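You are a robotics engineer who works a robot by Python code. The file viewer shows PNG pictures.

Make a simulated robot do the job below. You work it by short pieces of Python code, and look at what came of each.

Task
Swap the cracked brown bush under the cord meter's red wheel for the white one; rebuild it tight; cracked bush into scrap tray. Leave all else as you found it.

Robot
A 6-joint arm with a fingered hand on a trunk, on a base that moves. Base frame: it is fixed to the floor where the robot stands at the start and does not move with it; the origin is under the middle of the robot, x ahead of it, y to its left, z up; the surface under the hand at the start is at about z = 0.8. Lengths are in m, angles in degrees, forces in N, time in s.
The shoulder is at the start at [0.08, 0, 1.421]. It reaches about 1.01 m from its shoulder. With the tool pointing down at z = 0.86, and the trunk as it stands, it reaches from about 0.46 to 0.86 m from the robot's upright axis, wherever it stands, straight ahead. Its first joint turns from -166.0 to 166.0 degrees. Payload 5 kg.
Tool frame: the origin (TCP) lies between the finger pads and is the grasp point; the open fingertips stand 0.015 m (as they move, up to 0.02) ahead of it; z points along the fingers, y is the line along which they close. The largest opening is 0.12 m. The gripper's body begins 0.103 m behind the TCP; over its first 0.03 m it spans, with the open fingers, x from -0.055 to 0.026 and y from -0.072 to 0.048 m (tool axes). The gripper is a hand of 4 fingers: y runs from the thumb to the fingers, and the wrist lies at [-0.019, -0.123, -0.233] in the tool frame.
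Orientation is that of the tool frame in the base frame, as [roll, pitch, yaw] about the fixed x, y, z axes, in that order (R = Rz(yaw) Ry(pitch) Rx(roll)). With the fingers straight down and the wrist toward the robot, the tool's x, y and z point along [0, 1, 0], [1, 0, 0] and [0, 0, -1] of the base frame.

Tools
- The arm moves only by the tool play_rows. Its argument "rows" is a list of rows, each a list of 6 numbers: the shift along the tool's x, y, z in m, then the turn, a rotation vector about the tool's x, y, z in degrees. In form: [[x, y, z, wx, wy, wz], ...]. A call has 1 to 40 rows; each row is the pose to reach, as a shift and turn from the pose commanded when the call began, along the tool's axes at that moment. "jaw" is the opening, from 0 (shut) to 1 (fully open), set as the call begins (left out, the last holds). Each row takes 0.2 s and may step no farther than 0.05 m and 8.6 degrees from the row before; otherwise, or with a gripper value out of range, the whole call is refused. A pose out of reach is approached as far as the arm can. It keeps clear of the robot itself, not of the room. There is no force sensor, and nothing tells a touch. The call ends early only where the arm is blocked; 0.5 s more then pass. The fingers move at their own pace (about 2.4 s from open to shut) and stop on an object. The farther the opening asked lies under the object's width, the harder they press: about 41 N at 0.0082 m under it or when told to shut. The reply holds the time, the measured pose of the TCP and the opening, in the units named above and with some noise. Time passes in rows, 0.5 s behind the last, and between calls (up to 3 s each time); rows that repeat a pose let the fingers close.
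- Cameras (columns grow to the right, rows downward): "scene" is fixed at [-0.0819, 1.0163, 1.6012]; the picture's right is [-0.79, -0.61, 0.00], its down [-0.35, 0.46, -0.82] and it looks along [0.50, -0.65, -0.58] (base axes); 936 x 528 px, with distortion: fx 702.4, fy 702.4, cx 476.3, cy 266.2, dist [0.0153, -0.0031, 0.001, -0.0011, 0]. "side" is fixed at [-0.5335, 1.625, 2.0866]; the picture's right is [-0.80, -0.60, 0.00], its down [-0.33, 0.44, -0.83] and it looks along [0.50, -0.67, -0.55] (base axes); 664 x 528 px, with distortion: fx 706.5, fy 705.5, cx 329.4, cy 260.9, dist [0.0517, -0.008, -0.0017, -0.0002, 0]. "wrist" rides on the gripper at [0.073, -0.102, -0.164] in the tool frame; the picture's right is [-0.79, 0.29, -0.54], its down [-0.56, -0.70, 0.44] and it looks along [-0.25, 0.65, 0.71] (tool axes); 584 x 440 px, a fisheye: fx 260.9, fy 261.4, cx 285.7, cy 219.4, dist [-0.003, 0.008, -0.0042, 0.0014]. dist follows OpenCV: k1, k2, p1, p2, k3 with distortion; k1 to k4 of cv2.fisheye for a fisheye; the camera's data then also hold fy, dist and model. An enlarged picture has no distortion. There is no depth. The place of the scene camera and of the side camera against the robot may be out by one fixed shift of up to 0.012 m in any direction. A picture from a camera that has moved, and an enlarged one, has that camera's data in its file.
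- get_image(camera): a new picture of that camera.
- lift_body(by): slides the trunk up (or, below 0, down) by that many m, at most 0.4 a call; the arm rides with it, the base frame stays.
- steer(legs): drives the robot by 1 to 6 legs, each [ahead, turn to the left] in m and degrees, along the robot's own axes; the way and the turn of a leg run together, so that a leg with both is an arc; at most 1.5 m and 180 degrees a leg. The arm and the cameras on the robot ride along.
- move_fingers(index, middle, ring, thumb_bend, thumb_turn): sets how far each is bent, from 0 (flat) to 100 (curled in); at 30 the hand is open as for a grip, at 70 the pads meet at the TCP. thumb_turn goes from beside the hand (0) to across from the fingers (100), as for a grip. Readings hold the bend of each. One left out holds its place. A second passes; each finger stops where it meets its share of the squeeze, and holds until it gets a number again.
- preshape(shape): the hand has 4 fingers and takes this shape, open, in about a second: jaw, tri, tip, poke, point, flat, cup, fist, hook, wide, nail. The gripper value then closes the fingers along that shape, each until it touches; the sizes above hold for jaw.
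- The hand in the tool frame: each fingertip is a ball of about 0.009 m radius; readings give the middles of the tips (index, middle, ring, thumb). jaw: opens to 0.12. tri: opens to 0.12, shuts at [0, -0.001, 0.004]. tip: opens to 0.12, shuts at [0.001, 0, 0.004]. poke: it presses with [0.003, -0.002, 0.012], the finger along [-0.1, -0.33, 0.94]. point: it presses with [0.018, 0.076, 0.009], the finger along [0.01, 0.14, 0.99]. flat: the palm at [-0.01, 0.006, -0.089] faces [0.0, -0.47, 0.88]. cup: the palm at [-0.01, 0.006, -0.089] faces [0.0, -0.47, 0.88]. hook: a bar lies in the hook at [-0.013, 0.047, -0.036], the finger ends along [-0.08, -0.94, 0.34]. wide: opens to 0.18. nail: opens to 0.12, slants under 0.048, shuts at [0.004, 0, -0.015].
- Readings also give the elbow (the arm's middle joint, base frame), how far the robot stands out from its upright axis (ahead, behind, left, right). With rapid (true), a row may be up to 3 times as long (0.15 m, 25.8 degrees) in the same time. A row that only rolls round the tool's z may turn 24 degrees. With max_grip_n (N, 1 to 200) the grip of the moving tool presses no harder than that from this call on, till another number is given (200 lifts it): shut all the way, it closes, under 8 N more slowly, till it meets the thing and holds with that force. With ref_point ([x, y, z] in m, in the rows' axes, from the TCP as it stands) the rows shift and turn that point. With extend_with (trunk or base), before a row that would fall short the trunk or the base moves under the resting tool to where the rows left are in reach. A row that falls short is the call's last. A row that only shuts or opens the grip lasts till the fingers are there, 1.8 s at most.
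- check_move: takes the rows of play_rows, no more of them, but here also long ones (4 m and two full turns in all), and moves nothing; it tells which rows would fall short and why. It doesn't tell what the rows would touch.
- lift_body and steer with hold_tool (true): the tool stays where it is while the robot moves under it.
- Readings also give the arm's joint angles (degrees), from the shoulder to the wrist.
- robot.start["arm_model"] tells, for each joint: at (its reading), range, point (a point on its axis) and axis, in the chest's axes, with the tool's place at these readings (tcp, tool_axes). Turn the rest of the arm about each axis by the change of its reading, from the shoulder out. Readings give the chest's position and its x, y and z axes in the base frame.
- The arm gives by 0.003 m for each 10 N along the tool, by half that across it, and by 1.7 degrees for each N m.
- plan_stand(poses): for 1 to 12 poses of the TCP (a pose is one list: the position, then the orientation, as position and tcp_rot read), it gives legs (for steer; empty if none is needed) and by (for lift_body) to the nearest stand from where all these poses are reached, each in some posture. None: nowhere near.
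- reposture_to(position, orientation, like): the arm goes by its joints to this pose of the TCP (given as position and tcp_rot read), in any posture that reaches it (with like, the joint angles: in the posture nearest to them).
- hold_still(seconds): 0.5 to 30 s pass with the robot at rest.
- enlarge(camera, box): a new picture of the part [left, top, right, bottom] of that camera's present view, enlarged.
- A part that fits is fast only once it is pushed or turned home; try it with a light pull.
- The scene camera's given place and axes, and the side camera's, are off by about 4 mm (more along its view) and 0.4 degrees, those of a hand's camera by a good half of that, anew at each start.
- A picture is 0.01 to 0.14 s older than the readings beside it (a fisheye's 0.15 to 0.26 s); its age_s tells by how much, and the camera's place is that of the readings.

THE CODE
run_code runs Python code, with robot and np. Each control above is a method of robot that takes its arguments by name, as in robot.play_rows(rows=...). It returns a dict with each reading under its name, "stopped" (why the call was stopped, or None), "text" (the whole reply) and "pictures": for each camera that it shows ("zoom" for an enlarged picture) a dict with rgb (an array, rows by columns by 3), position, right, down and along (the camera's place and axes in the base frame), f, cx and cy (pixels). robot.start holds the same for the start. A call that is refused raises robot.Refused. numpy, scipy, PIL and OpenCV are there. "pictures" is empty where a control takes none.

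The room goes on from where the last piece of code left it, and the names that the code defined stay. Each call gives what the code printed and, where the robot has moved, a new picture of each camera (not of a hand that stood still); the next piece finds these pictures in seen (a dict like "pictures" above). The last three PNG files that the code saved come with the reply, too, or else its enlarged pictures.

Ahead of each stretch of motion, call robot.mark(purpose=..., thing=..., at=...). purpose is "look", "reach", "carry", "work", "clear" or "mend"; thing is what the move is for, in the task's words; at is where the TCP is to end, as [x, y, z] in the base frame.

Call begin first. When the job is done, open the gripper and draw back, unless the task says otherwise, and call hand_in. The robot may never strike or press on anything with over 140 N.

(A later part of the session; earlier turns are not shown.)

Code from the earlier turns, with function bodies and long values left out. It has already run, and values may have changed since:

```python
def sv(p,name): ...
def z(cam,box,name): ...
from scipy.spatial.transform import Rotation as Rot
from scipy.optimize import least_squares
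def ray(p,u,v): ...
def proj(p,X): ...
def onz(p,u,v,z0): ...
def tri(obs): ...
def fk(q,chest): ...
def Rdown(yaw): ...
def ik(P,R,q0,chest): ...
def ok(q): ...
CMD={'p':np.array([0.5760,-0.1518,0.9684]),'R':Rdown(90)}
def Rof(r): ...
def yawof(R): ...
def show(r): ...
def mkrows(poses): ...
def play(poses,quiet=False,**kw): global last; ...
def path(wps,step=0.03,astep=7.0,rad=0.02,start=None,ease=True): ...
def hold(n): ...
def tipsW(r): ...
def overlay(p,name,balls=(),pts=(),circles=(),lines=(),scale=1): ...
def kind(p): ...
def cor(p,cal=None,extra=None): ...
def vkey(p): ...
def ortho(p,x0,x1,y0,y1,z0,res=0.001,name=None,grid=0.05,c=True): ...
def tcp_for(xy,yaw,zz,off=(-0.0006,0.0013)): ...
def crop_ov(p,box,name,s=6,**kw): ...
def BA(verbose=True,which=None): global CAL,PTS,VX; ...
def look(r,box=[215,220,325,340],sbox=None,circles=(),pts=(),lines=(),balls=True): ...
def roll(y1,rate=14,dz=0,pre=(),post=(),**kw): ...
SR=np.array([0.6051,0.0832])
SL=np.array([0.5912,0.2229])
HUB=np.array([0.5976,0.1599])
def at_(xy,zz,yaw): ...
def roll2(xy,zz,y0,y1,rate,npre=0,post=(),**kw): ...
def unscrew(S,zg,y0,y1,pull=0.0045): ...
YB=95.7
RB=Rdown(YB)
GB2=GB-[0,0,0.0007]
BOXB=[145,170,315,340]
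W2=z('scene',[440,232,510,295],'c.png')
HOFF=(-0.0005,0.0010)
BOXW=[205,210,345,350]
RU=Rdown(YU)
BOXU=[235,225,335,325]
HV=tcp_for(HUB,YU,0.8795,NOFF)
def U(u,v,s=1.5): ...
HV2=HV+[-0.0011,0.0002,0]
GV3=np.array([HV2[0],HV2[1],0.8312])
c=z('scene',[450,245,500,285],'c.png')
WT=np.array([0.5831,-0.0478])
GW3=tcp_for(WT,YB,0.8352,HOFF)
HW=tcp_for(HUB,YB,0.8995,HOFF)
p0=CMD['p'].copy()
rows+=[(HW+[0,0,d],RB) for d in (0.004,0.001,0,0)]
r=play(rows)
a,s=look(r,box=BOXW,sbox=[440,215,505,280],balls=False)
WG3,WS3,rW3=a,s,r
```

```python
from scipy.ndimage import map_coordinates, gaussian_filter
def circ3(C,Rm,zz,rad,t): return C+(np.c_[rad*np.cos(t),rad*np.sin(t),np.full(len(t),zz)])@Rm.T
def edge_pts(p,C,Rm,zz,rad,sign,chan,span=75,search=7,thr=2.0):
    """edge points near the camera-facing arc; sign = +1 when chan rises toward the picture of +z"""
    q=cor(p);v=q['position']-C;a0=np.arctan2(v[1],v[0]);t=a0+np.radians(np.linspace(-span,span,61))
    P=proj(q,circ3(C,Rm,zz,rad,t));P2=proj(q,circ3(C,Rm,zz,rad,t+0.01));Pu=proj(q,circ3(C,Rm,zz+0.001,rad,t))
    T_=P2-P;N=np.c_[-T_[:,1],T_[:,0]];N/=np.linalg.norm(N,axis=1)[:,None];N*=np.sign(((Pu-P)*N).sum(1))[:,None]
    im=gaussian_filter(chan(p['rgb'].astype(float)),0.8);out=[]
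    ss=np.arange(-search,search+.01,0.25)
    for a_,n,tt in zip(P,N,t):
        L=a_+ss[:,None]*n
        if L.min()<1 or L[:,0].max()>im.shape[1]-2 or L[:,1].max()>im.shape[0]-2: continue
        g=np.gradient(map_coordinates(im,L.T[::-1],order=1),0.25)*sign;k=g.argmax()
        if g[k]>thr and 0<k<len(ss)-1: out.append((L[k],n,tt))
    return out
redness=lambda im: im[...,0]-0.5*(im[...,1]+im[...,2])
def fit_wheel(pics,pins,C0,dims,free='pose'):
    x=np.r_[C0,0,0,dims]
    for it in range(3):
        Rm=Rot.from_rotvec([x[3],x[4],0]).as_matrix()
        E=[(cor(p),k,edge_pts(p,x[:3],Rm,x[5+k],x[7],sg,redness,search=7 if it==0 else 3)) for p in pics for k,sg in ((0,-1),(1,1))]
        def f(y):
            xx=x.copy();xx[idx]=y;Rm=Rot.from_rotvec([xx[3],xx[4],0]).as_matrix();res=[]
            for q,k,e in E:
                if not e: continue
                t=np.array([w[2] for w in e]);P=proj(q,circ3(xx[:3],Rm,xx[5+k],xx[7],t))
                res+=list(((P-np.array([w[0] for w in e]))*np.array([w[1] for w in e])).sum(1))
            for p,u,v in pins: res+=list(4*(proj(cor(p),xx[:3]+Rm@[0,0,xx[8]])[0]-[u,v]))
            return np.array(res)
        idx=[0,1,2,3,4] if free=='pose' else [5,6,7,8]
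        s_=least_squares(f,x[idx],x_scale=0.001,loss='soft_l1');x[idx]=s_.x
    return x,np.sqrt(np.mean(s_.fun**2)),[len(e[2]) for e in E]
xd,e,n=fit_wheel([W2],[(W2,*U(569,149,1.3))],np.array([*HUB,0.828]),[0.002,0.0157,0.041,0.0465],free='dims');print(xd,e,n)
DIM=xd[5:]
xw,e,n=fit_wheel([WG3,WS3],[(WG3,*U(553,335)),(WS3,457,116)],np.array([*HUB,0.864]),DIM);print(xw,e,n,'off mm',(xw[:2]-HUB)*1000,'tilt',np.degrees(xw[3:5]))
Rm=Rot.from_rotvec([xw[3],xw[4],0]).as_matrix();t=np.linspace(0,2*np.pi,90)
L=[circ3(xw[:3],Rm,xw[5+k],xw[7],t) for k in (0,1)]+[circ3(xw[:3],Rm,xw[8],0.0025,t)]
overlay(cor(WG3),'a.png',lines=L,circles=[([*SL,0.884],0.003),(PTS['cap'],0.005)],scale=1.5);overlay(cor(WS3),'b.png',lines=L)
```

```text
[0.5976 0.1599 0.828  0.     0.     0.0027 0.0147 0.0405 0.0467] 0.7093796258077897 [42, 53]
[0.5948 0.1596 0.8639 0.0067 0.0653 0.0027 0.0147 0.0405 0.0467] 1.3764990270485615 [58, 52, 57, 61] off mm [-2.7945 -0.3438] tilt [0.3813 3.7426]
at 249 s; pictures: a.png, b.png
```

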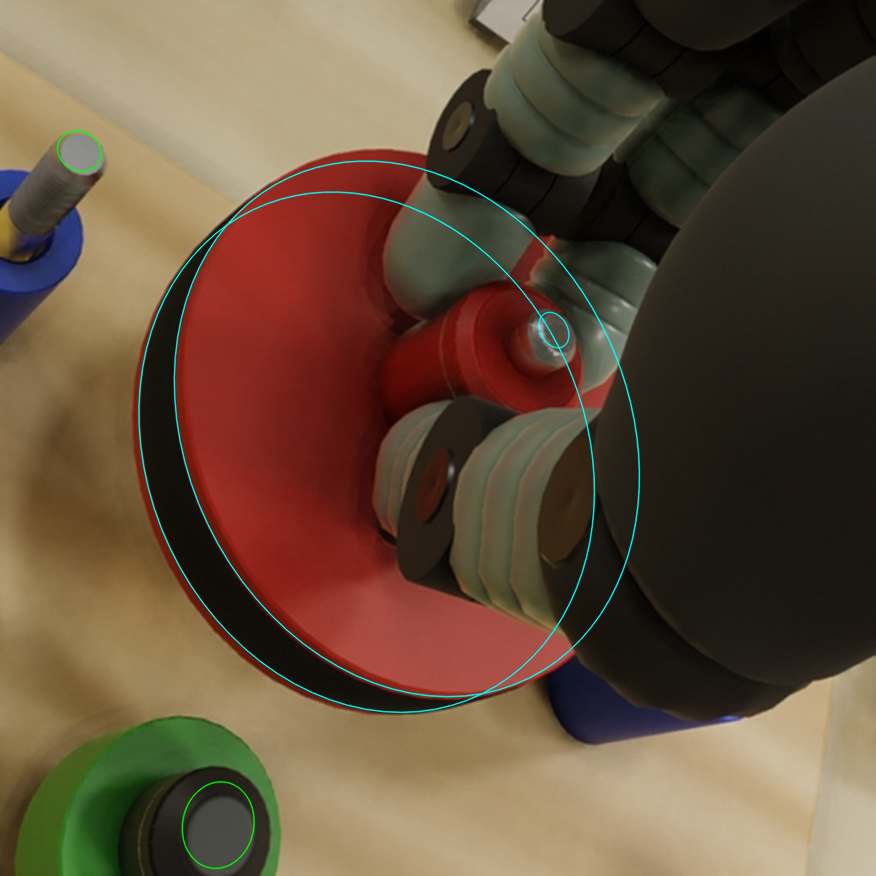

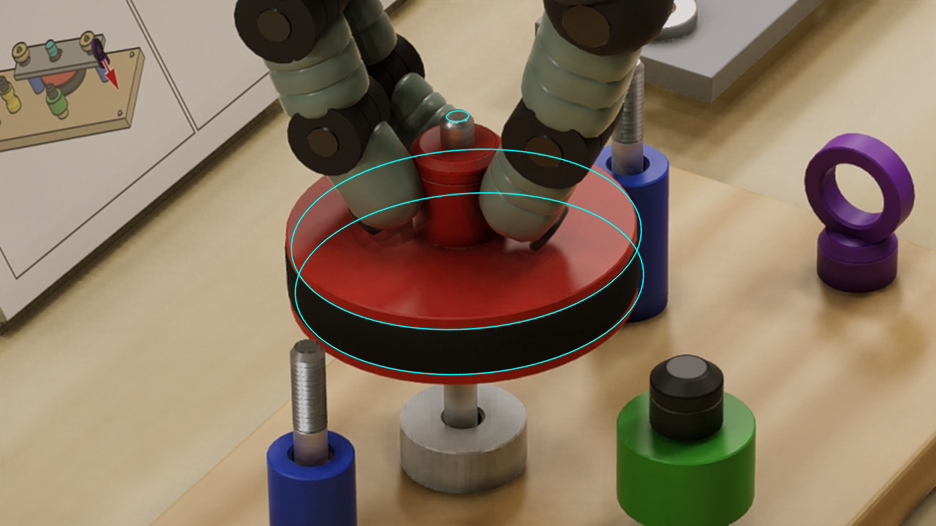

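```python
def fixview(p,feats,sig_t=0.0015,sig_r=0.1):
    """returns a picture dict whose pose is nudged so that cor() of it matches fixed features"""
    def mk(e):
        B=np.array([p['right'],p['down'],p['along']]).T;q=dict(p);q['position']=np.array(p['position'])+e[:3]
        q['right'],q['down'],q['along']=(Rot.from_rotvec(e[3:]).as_matrix()@B).T;return q
    def f(e):
        res=[e[:3]/sig_t,e[3:]/np.radians(sig_r)]
        for pp,X,u,v in feats:
            B=np.array([pp['right'],pp['down'],pp['along']]).T;q=dict(pp);q['position']=np.array(pp['position'])+e[:3]
            q['right'],q['down'],q['along']=(Rot.from_rotvec(e[3:]).as_matrix()@B).T
            o,d=ray(cor(q),u,v);w=X-o;res.append((w-d*(w@d))/0.0002)
        return np.concatenate(res)
    s_=least_squares(f,np.zeros(6),x_scale=0.001);print('view fix mm',np.round(s_.x[:3]*1000,2),'deg',np.round(np.degrees(s_.x[3:]),2),'rms',np.sqrt(np.mean(s_.fun[6:]**2)))
    return mk(s_.x)
WG3f=fixview(WG3,[(WG3,PTS['studL'],*U(83,155)),(WG3,PTS['cap'],*U(222,833))])
def fit_wheel2(pics,pins,sil,x0):
    x=x0.copy()
    for it in range(4):
        Rm=Rot.from_rotvec([x[3],x[4],0]).as_matrix()
        E=[(cor(p),k,edge_pts(p,x[:3],Rm,x[5+k],x[7],sg,redness,span=68,search=5 if it==0 else 3)) for p in pics for k,sg in ((0,-1),(1,1))]
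        def f(y):
            xx=x.copy();xx[idx]=y;Rm=Rot.from_rotvec([xx[3],xx[4],0]).as_matrix();res=[]
            for q,k,e in E:
                t=np.array([w[2] for w in e]);P=proj(q,circ3(xx[:3],Rm,xx[5+k],xx[7],t))
                res+=list(0.4*((P-np.array([w[0] for w in e]))*np.array([w[1] for w in e])).sum(1))
            for p,u,v in pins: res+=list(2*(proj(cor(p),xx[:3]+Rm@[0,0,xx[8]])[0]-[u,v]))
            for p,ul,ur in sil:
                P=proj(cor(p),circ3(xx[:3],Rm,0.0087,xx[7],np.linspace(0,6.283,360)));res+=[2*(P[:,0].min()-ul),2*(P[:,0].max()-ur)]
            return np.array(res)
        idx=[0,1,2,3,4,5,6,7]
        s_=least_squares(f,x[idx],x_scale=0.001,loss='soft_l1');x[idx]=s_.x
    return x,np.sqrt(np.mean(s_.fun**2))
xw,e=fit_wheel2([WG3f,WS3],[(WG3f,*U(553,335)),(WS3,457,116)],[(WS3,287,638)],xw);print(xw,e,'off mm',(xw[:2]-HUB)*1000,'tilt',np.degrees(xw[3:5]))
Rm=Rot.from_rotvec([xw[3],xw[4],0]).as_matrix()
L=[circ3(xw[:3],Rm,xw[5+k],xw[7],t) for k in (0,1)]+[circ3(xw[:3],Rm,xw[8],0.0025,t)]
overlay(cor(WG3f),'a.png',lines=L,circles=[(PTS['studL'],0.003),(PTS['cap'],0.005)],scale=1.5);overlay(cor(WS3),'b.png',lines=L)
```

```text
view fix mm [ 0.71  0.7  -0.82] deg [ 0.01 -0.01  0.02] rms 0.1724134756363745
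[0.5957 0.1605 0.864  0.0088 0.0347 0.0035 0.0155 0.0406 0.0467] 0.25420024777111644 off mm [-1.9175  0.6009] tilt [0.5068 1.9883]
at 249 s; pictures: a.png, b.png
```

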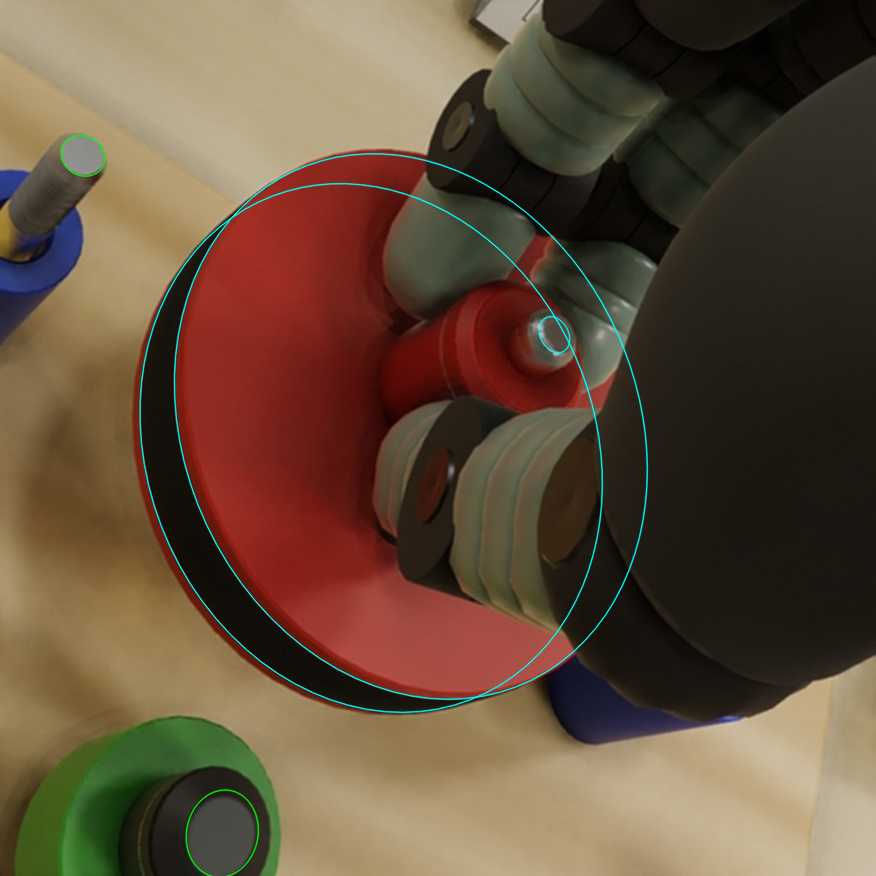

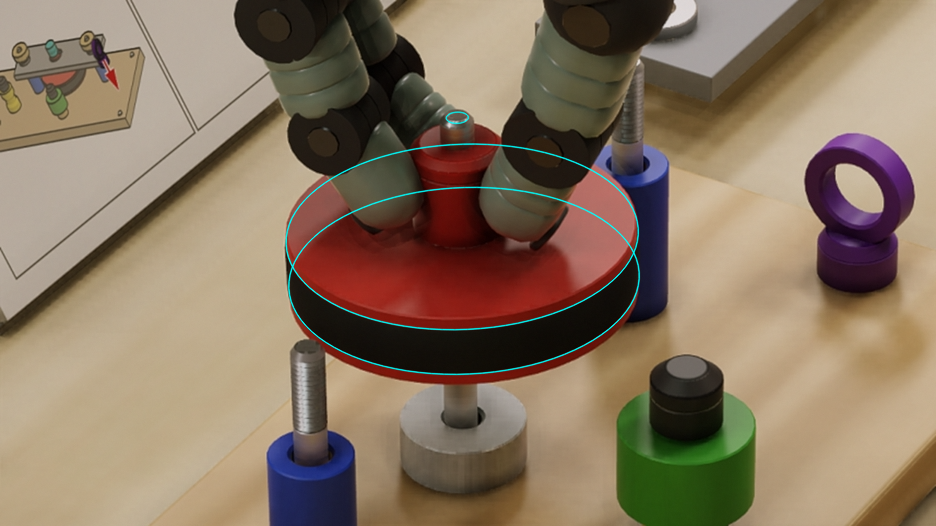

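```python
dR=Rot.from_rotvec([-xw[3],-xw[4],0]).as_matrix()
RW=dR@RB
tcp_now=np.array(rW3['position'])
HW2=CMD['p']+ (np.array([*HUB,xw[2]])+dR@(tcp_now-xw[:3])-tcp_now)
print(HW2-CMD['p'])
r=play([(HW2+[0,0,-d],RW) for d in (0.0,0.0015,0.004,0.007,0.010,0.013)])
a,s=look(r,box=BOXW,sbox=[440,215,505,280],balls=False,circles=[([*HUB,r['position'][2]-0.035+0.0155],0.0406)])
```

```text
[ 0.0007 -0.0003  0.    ]
t 250.7 stop None pos [0.5973, 0.1595, 0.8867] rot [178.3, 0.8, 95.9] err mm [ 0.  -0.5  0.2] erot [-0.1  0.2  0.2] w 0.013
   tips [[0.0112, 0.0125, 0.0042], [-0.011, 0.015, 0.0046], [-0.0325, -0.005, -0.0779], [0.0003, -0.0163, 0.0029]] q [-18.5, 6.1, 0.0, 106.6, -8.7, -74.8, 11.7] chest [0.0008, 0.0002, 1.4199]
at 251 s; pictures: scene, wrist, side, a.png, b.png
```

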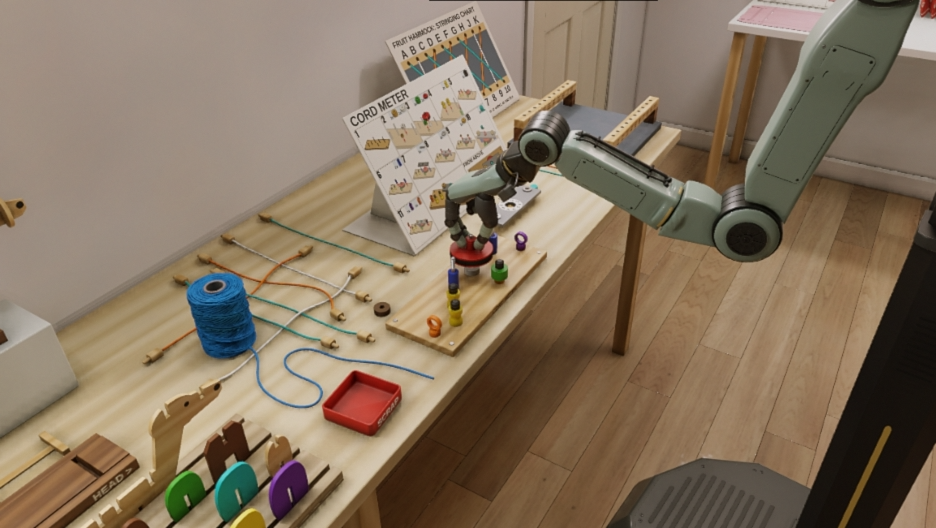

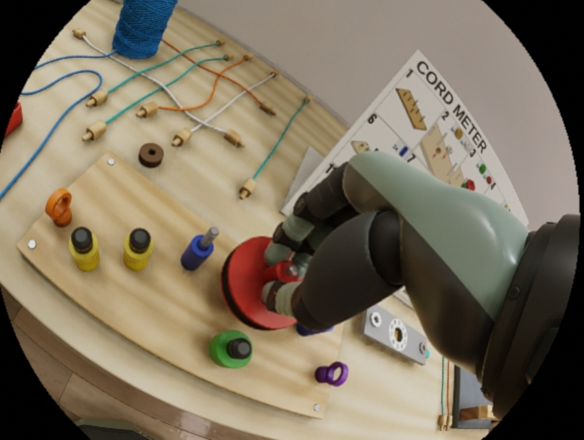

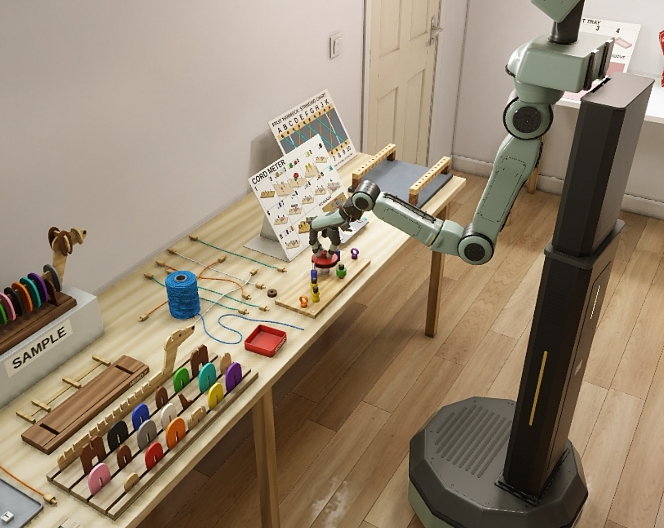

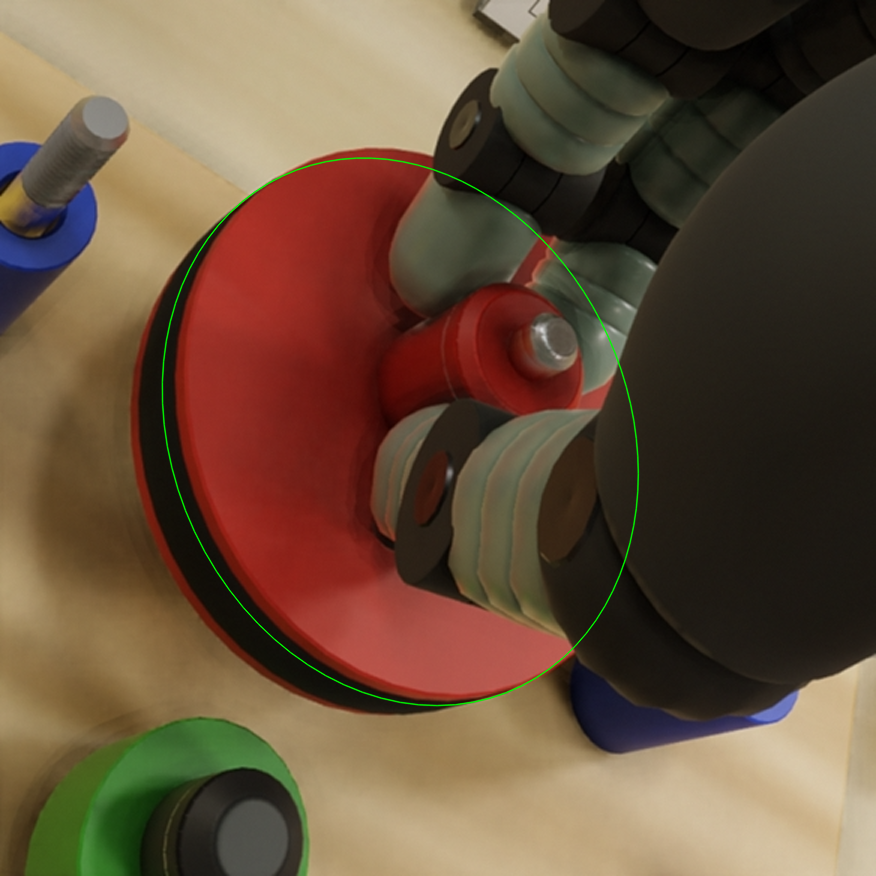

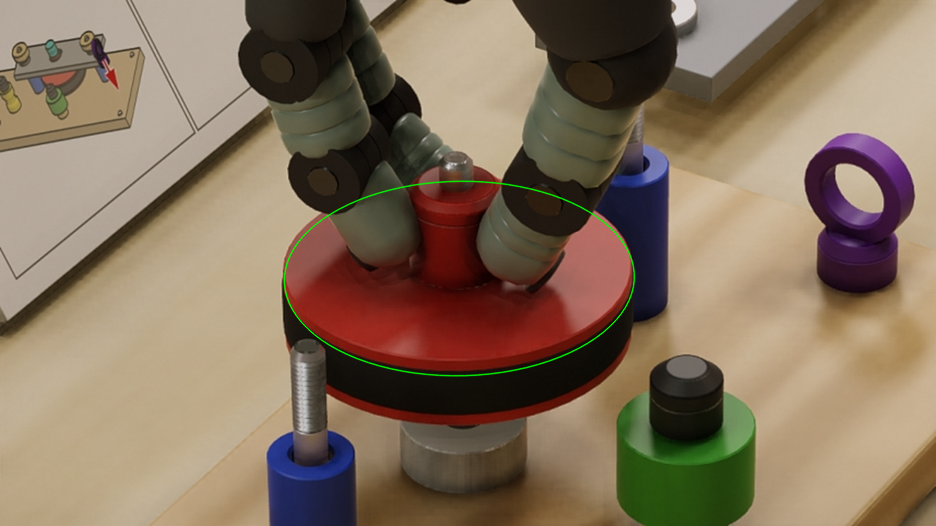

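```python
GW4=np.array([HW2[0],HW2[1],0.8622])
r=play([(GW4+[0,0,d],RW) for d in (0.018,0.011,0.005,0.0015,0)])
robot.mark(purpose='clear',thing='red wheel',at=list(GW4+[0,0,0.05]))
r=play(hold(1),jaw=0.28)
c=z('scene',[440,232,510,295],'c.png');overlay(cor(c),'c.png',circles=[([*HUB,0.845],0.041),([*HUB,0.828],0.041),([*HUB,0.8665],0.011)],scale=1.3)
GB3=np.array([0.6802,-0.0992,0.8210])
robot.mark(purpose='reach',thing='grey bridge',at=list(GB3))
p0=CMD['p'].copy()
rows=[(p0+[0,0,0.012],RW),(p0+[0,0,0.034],RB)]
rows+=path([(p0+[0.002,0,0.062],RB),([0.66,0.01,0.92],RB),(GB3+[0,0,0.06],RB),(GB3+[0,0,0.028],RB)],step=0.03,rad=0.035,start=rows[-1],ease=False)
rows+=[(GB3+[0,0,d],RB) for d in (0.018,0.010,0.004,0.001,0,0)]
r=play(rows,jaw=0.54)
a,s=look(r,box=BOXB,sbox=[465,175,560,240],balls=False)
```

```text
t 252.2 stop None pos [0.5977, 0.1593, 0.8628] rot [178.3, 0.8, 95.9] err mm [ 0.4 -0.7  0.6] erot [-0.1  0.2  0.2] w 0.0133
   tips [[0.0112, 0.0125, 0.0042], [-0.0109, 0.0143, 0.0036], [-0.0325, -0.005, -0.0779], [0.0003, -0.0163, 0.0029]] q [-18.5, 5.3, 0.0, 103.4, -9.0, -70.8, 12.4] chest [0.0005, 0.0001, 1.4199]
t 253.7 stop None pos [0.598, 0.1592, 0.8628] rot [178.1, 0.8, 95.9] err mm [ 0.7 -0.8  0.6] erot [-0.1  0.   0.2] w 0.0343
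   tips [[0.011, 0.025, 0.0051], [-0.0109, 0.0255, 0.0052], [-0.0331, -0.008, -0.0662], [-0.0003, -0.0274, 0.0025]] q [-18.6, 5.3, 0.0, 103.4, -9.0, -70.8, 12.4] chest [0.0008, 0.0, 1.4199]
t 257.6 stop None pos [0.6791, -0.0997, 0.8206] rot [-180.0, 0.1, 95.9] err mm [-1.1 -0.5 -0.4] erot [-0.1 -0.   0.2] w 0.0626
   tips [[0.0111, 0.0405, 0.0047], [-0.0115, 0.0418, 0.0042], [-0.0339, -0.0081, -0.0647], [-0.0001, -0.0423, 0.0033]] q [15.3, 16.8, 0.0, 81.5, 14.1, -63.9, -23.5] chest [0.0008, -0.0001, 1.4199]
at 258 s; pictures: scene, wrist, side, c.png, a.png, b.png
```

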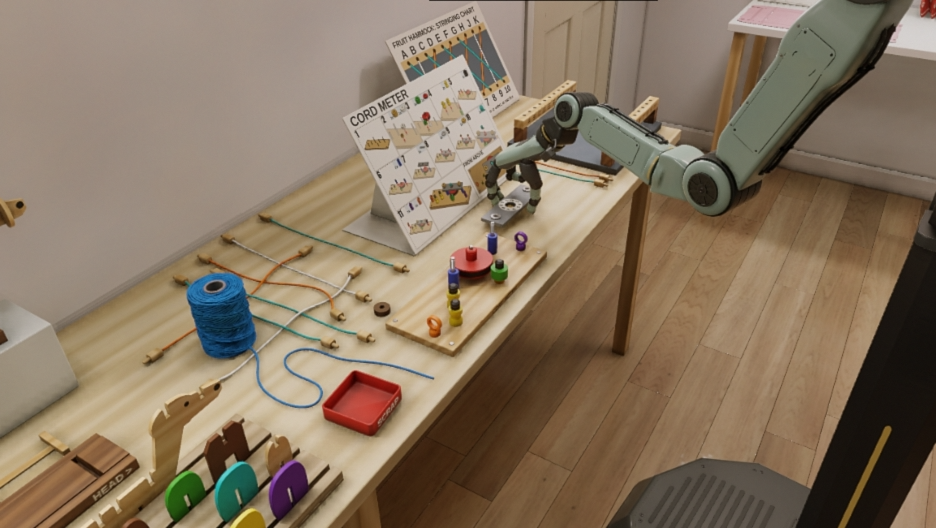

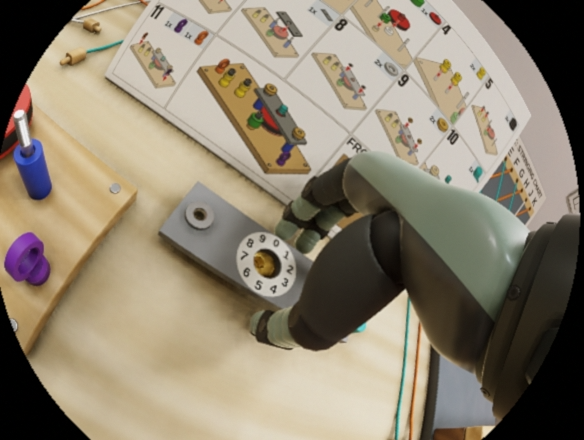

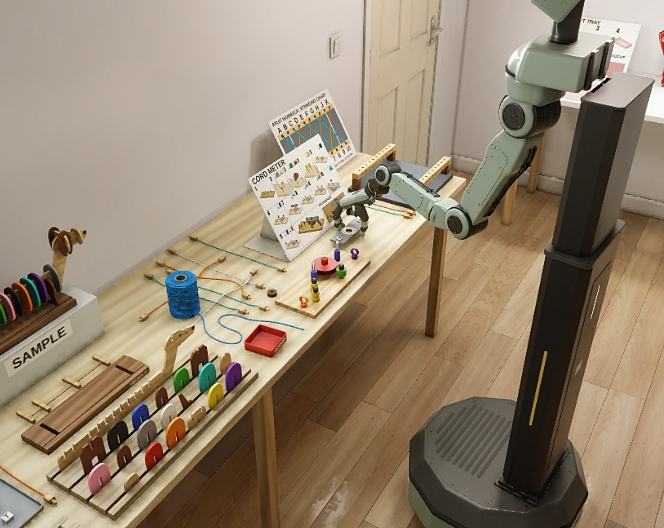

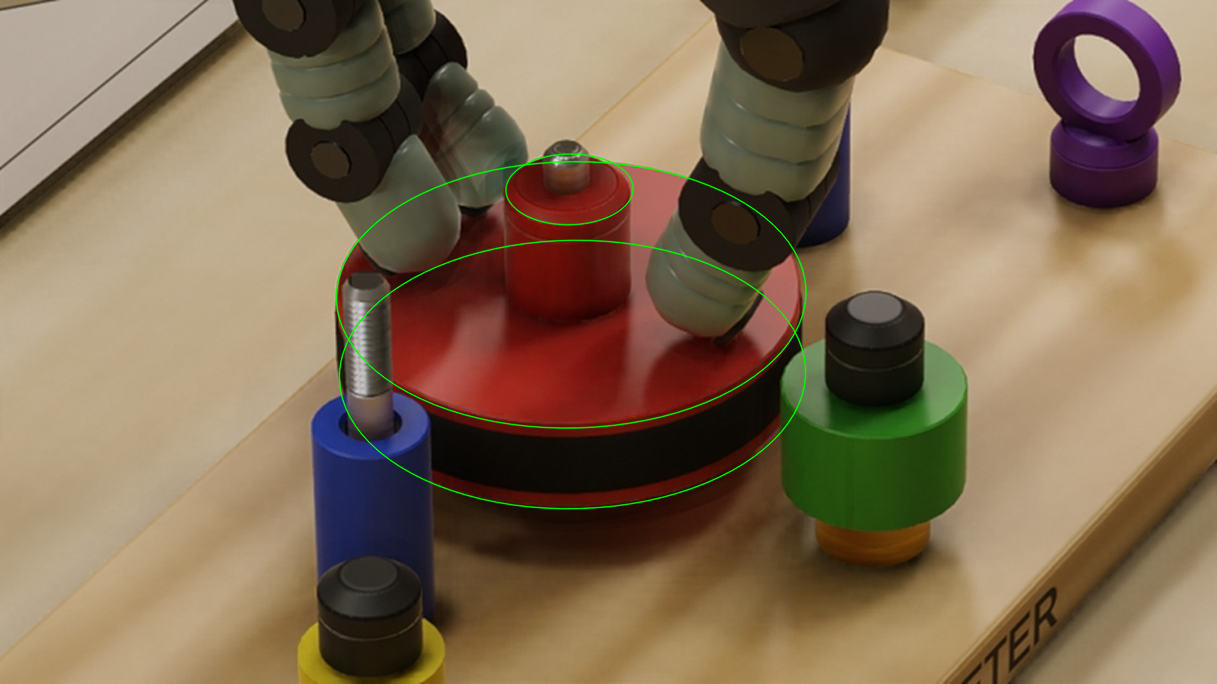

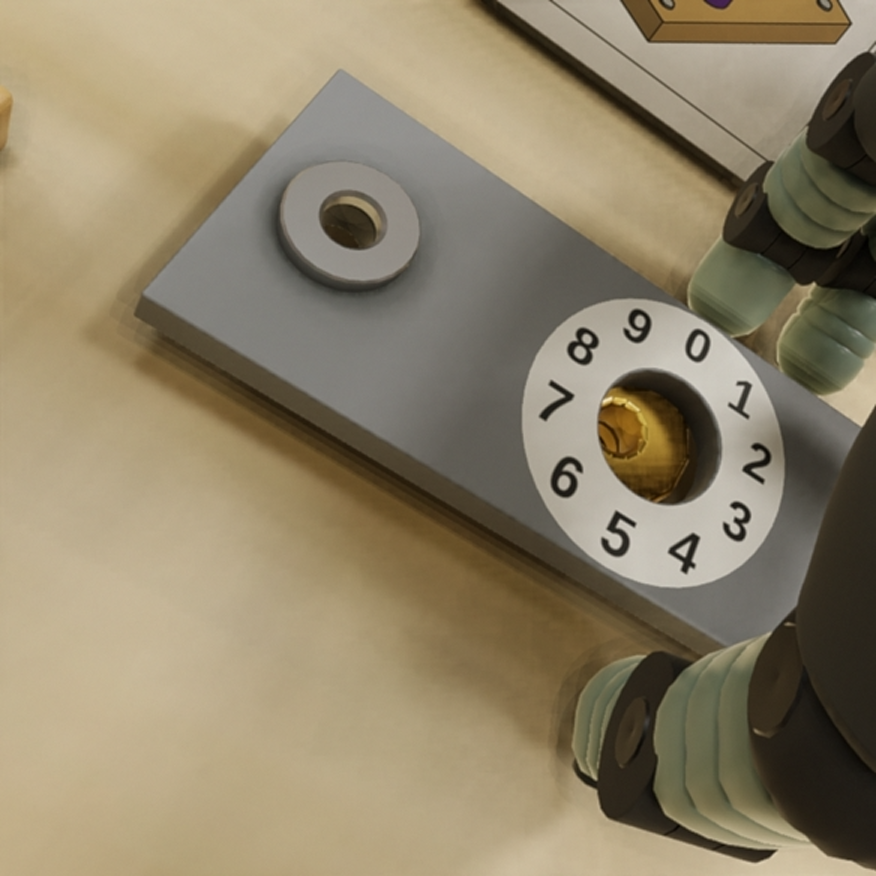

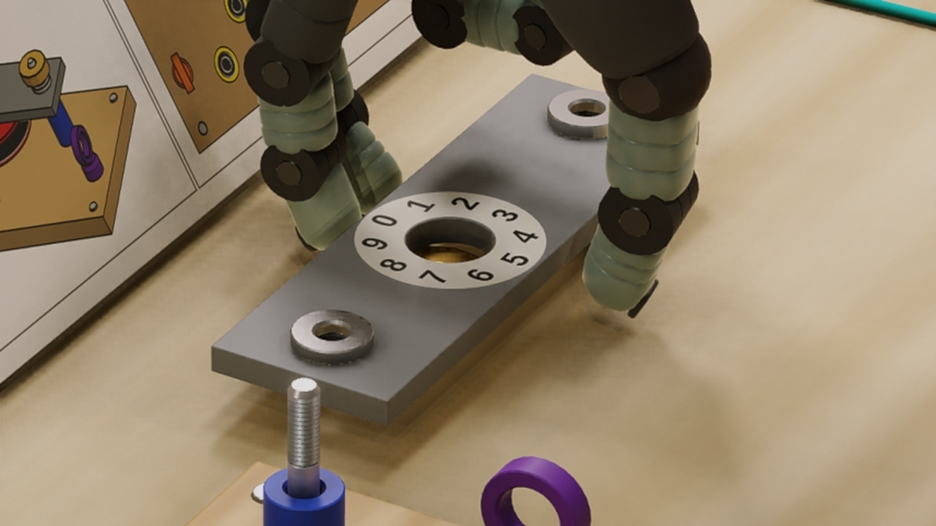

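```python
GB4=GB3+[0.0013,0.0003,0.0004]
r=play([(GB4,RB)]*5,jaw=0.388)
HB=GB2+[0,0,0.0335]
robot.mark(purpose='carry',thing='grey bridge with its washers onto the studs',at=list(GB2))
rows=[(GB4+[0,0,d],RB) for d in (0.002,0.007)]
rows+=path([(GB4+[0,0,0.06],RB),([0.668,0.0,0.915],RB),(HB+[0,0,0.022],RB),(HB+[0,0,0.007],RB)],step=0.022,rad=0.035,start=rows[-1])
rows+=[(HB+[0,0,d],RB) for d in (0.003,0.001,0,0)]
r=play(rows)
a,s=look(r,box=BOXB,sbox=[432,200,515,280],balls=False)
BG3,BS3,rB3=a,s,r
BD3=z('side',[292,225,362,285],'c.png')
```

```text
t 259.1 stop None pos [0.6806, -0.0979, 0.8199] rot [179.9, 0.1, 95.9] err mm [-0.9  1.  -1.5] erot [-0.1 -0.1  0.2] w 0.0457
   tips [[0.0118, 0.0343, 0.0047], [-0.0115, 0.0347, 0.0042], [-0.0322, -0.0084, -0.0724], [0.0002, -0.0329, 0.0032]] q [15.2, 16.9, 0.0, 81.6, 14.0, -63.9, -23.4] chest [0.0008, -0.0001, 1.4199]
t 263.6 stop None pos [0.5989, 0.1439, 0.8956] rot [-179.9, -0.1, 95.9] err mm [-0.6  0.4 -0.9] erot [0.1 0.1 0.2] w 0.0485
   tips [[0.0107, 0.0341, 0.0054], [-0.0113, 0.0343, 0.0037], [-0.0333, -0.0051, -0.0782], [0.0002, -0.0344, 0.0036]] q [-15.6, 7.2, 0.0, 107.7, -5.8, -78.4, 9.1] chest [0.0009, 0.0, 1.4199]
at 264 s; pictures: scene, wrist, side, a.png, b.png, c.png
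```

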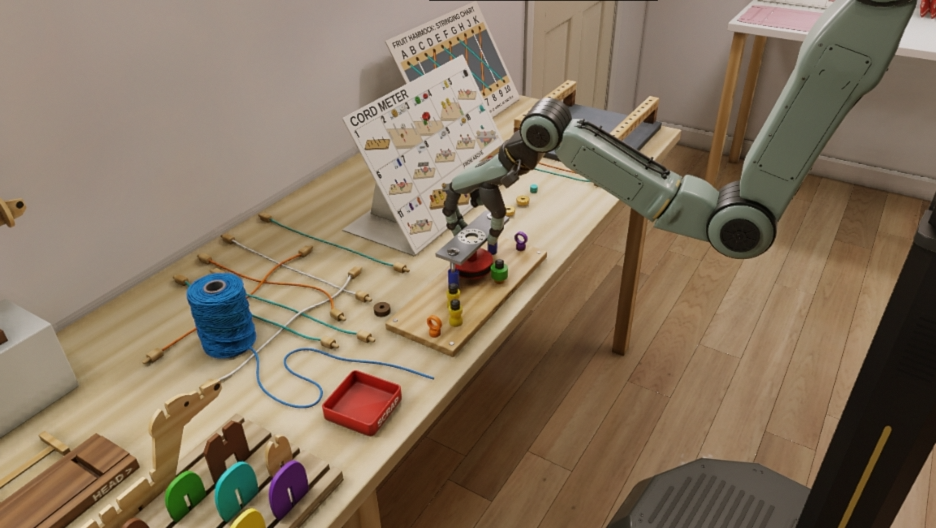

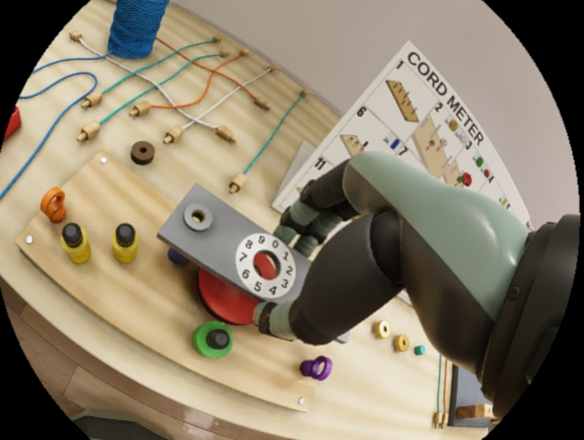

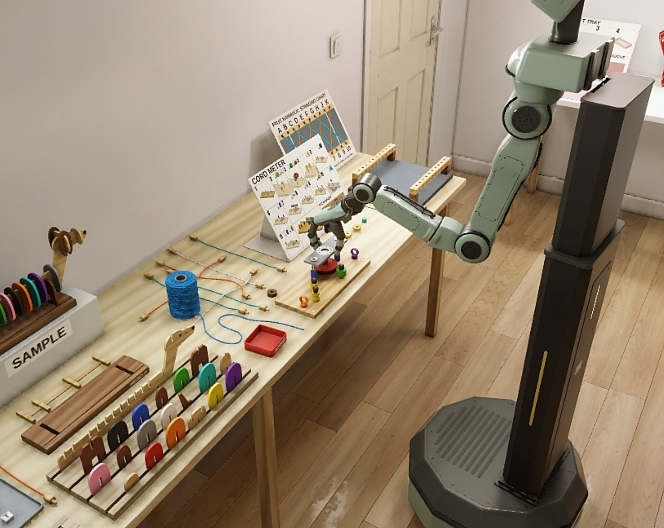

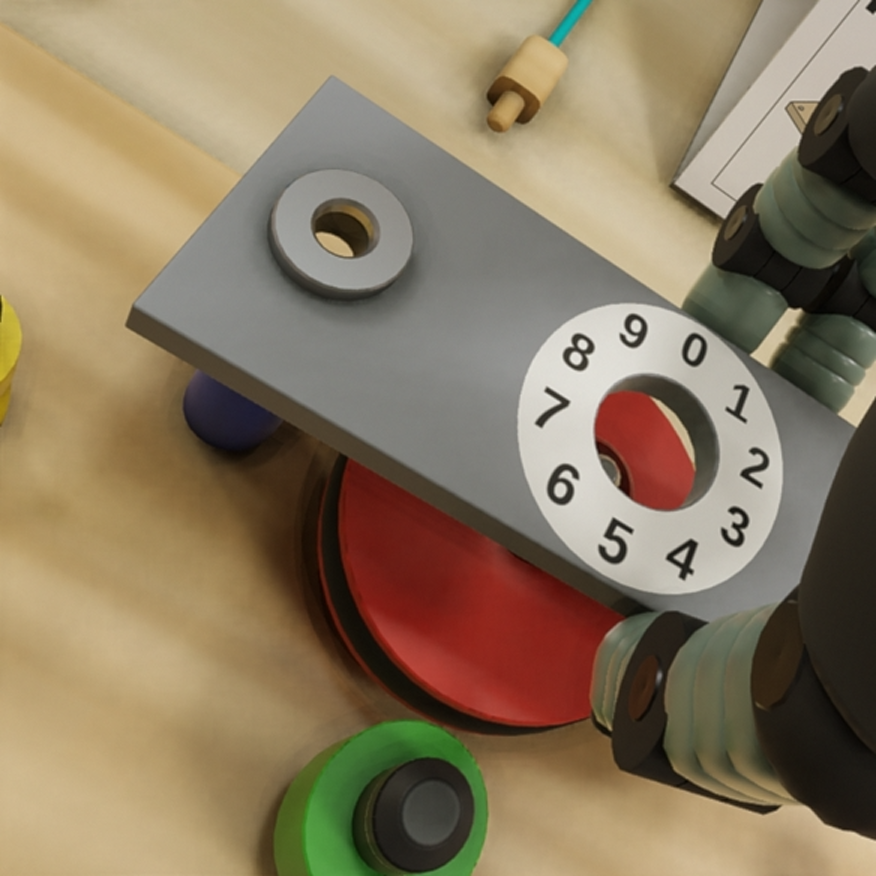

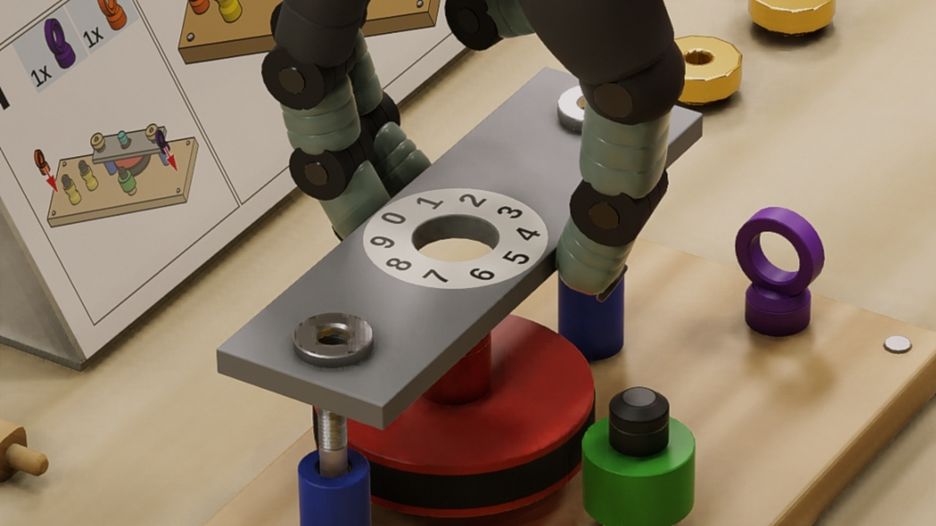

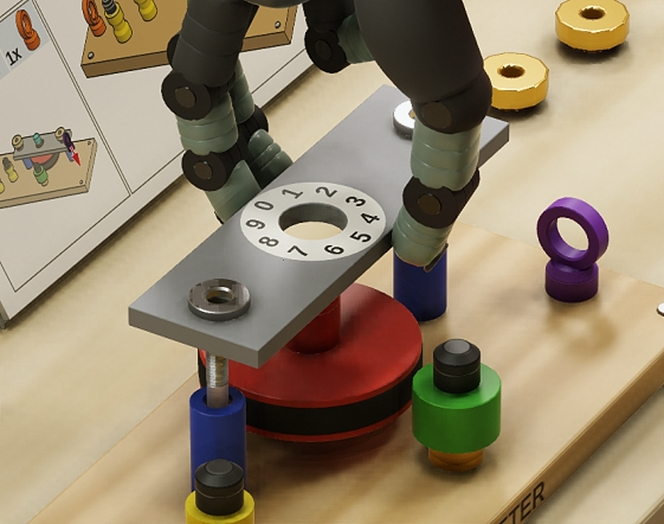

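```python
E1=z('wrist',[15,145,155,285],'a.png')
E2=z('wrist',[270,310,370,420],'b.png')
E3=z('scene',[475,205,510,232],'c.png')
```

```text
at 264 s; pictures: a.png, b.png, c.png
```

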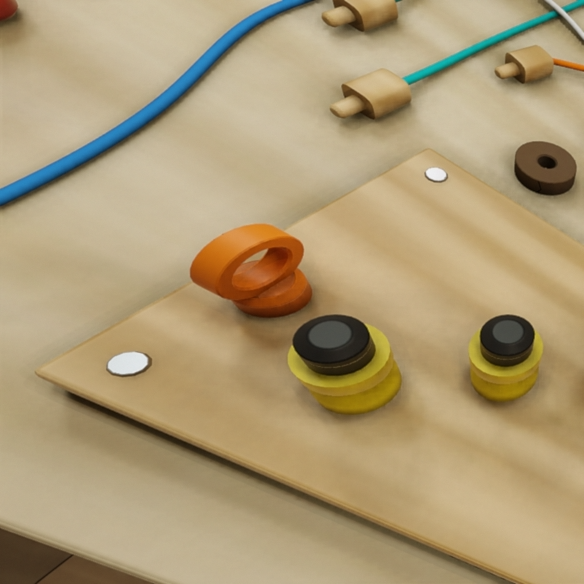

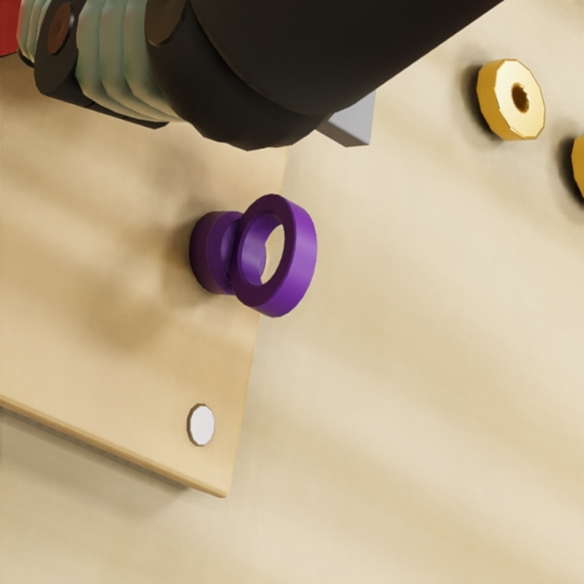

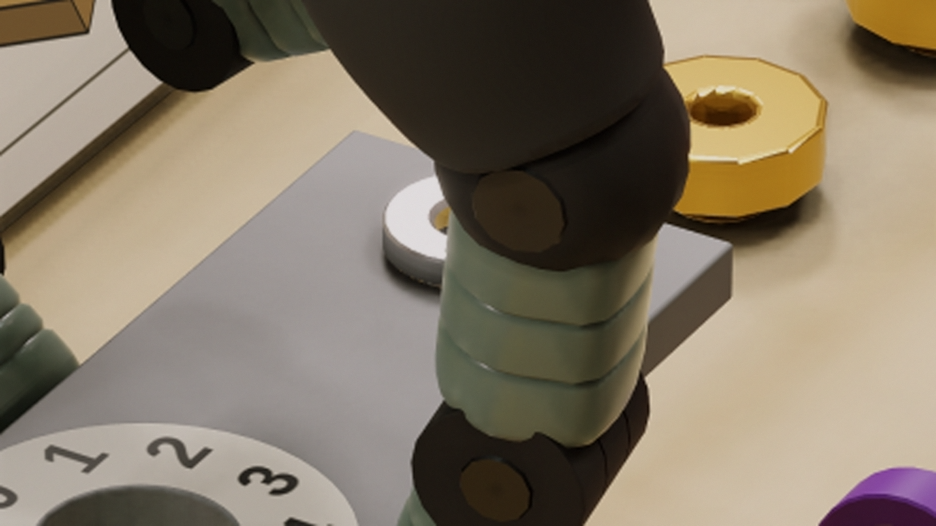

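```python
st=[(BG3,PTS['cap'],*U(435,811)),(E1,PTS['screwFL'],129,363),(E1,PTS['screwBL'],436,174),(E1,PTS['capY1'],331,335),(E1,PTS['capY2'],508,332),(E2,PTS['screwFR'],201,425)]
BG3f=fixview(BG3,st);E2f=fixview(E2,st)
BC=np.mean([PTS[k] for k in ('brFR','brBR','brBL','brFL')],0)
def fit_bridge(obs):
    def pose(x,X): return BC+x[:3]+Rot.from_rotvec(x[3:]).apply(X-BC)
    def f(x):
        res=[]
        for p,k,u,v in obs:
            o,d=ray(cor(p),u,v);w=pose(x,PTS[k])-o;res.append((w-d*(w@d))*1000)
        return np.concatenate(res)
    s_=least_squares(f,np.r_[0,0,0.03,0,0,0],x_scale=0.001)
    print('shift mm',np.round(s_.x[:3]*1000,2),'rot deg',np.round(np.degrees(s_.x[3:]),2),'res',np.round(np.linalg.norm(s_.fun.reshape(-1,3),axis=1),2))
    for n,S in (('L',SL),('R',SR)): print(n,'hole mouth',np.round((pose(s_.x,np.array([*S,0.855]))-[*S,0.884])*1000,2))
    return s_.x,pose
xb,pose=fit_bridge([(BG3f,'brBL',*U(332,76)),(BG3f,'brFL',*U(134,305)),(E2f,'brFR',369,144),(BS3,'brBL',217,348),(BS3,'brFL',383,406),(E3,'brFR',731,246),(E3,'brBR',355,130)])
t=np.linspace(0,2*np.pi,60)
Ls=[np.array([pose(xb,X) for X in circ3(np.array([*S,0.867]),np.eye(3),0,rr,t)]) for S in (SL,SR) for rr in (0.011,0.005)]
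overlay(cor(BG3f),'a.png',lines=Ls,scale=1.5);overlay(cor(E3),'b.png',lines=Ls);overlay(cor(BS3),'c.png',lines=Ls,scale=1.5)
```

```text
view fix mm [ 0.75  0.27 -0.15] deg [-0.06 -0.03 -0.04] rms 0.5695023987020882
view fix mm [ 0.75  0.27 -0.15] deg [-0.06 -0.03 -0.04] rms 0.5695023987020882
shift mm [-1.41  0.52 33.44] rot deg [ 0.   -0.28  0.05] res [0.2  0.23 0.44 0.09 0.3  0.24 0.12]
L hole mouth [-1.43  0.51  4.4 ]
R hole mouth [-1.32  0.52  4.47]
at 264 s; pictures: a.png, b.png, c.png
```

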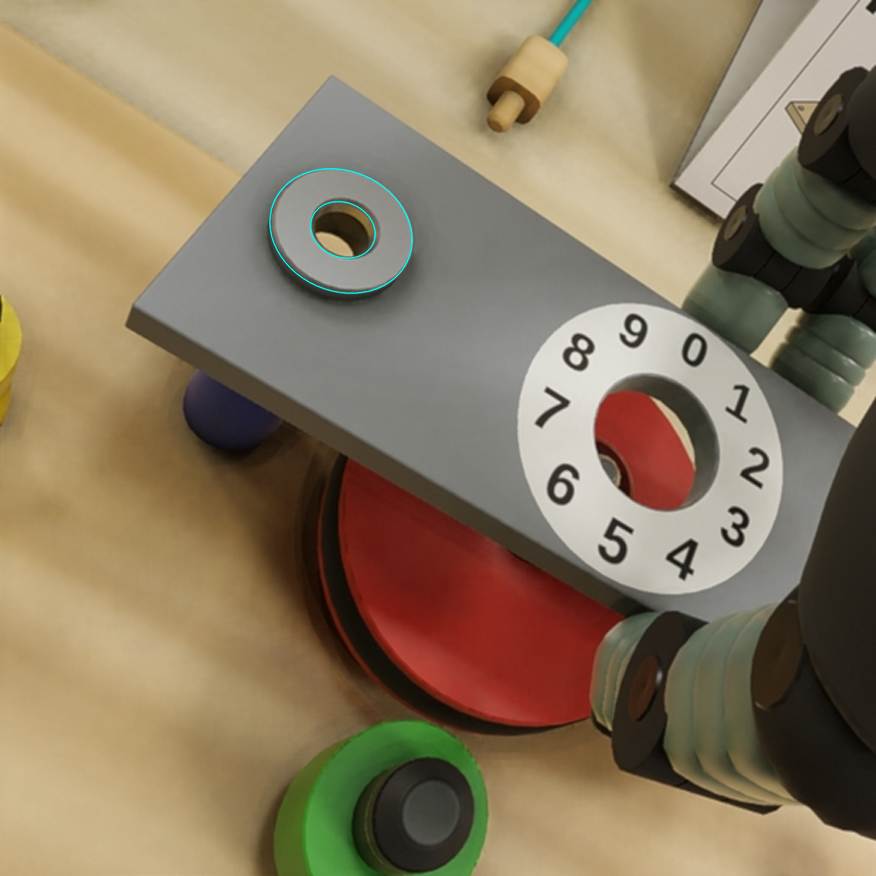

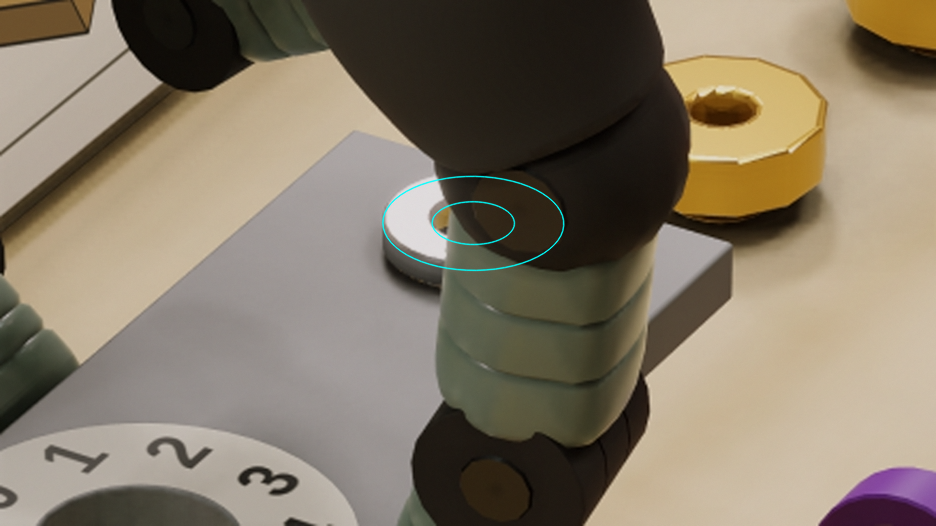

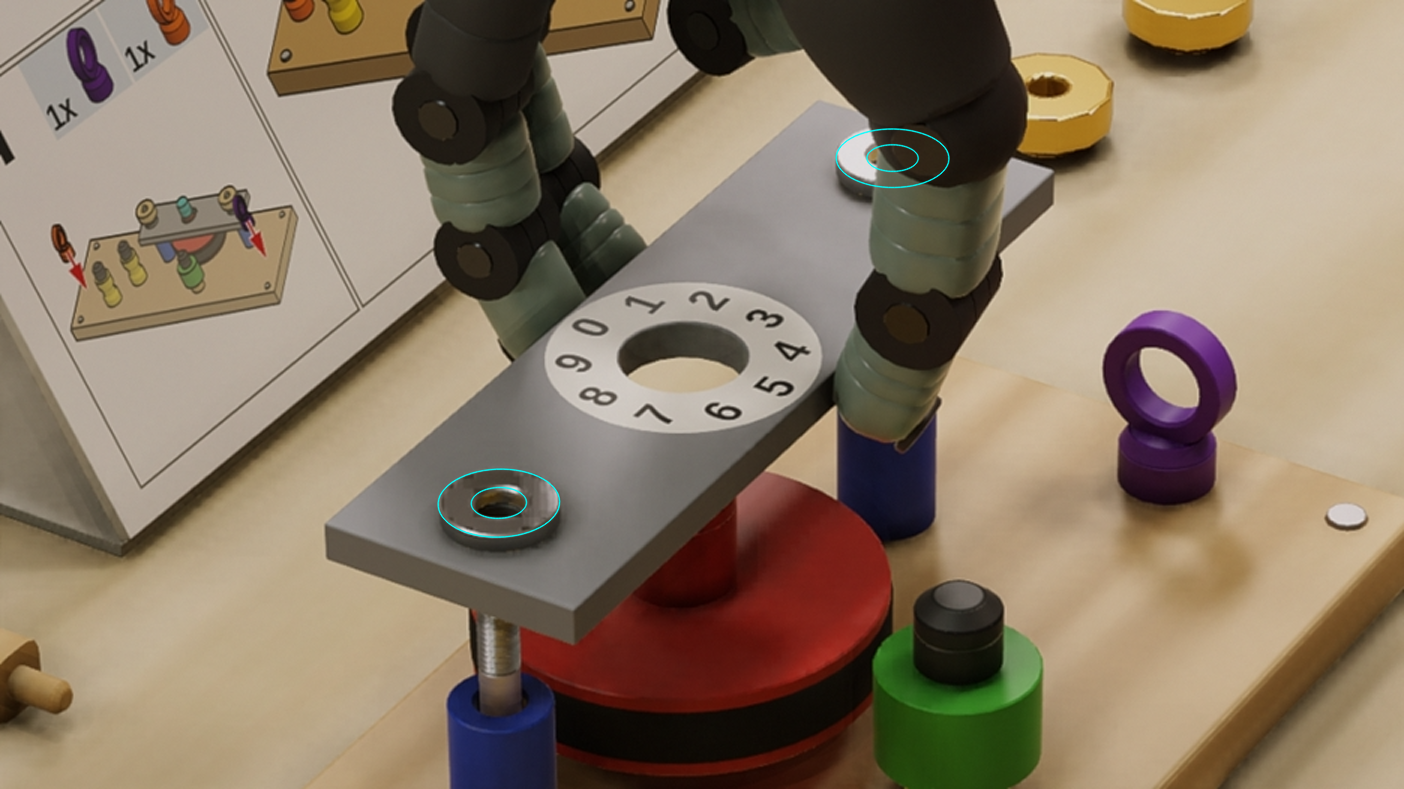

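```python
HB2=HB+[0.0014,-0.0006,0]
r=play([(HB2+[0,0,-d],RB) for d in (0.0005,0.003,0.0055,0.008,0.011,0.014,0.017,0.019)])
a,s=look(r,box=BOXB,sbox=[432,205,515,285],balls=False)
```

```text
t 265.7 stop None pos [0.601, 0.1443, 0.878] rot [-179.9, -0.1, 95.9] err mm [0.1 1.4 0.5] erot [0.1 0.1 0.2] w 0.0484
   tips [[0.0107, 0.0341, 0.0054], [-0.0113, 0.0343, 0.0037], [-0.0333, -0.0051, -0.0782], [0.0002, -0.0344, 0.0036]] q [-15.5, 6.7, 0.0, 105.0, -5.8, -75.3, 9.3] chest [0.0009, 0.0001, 1.4199]
at 266 s; pictures: scene, wrist, side, a.png, b.png
```

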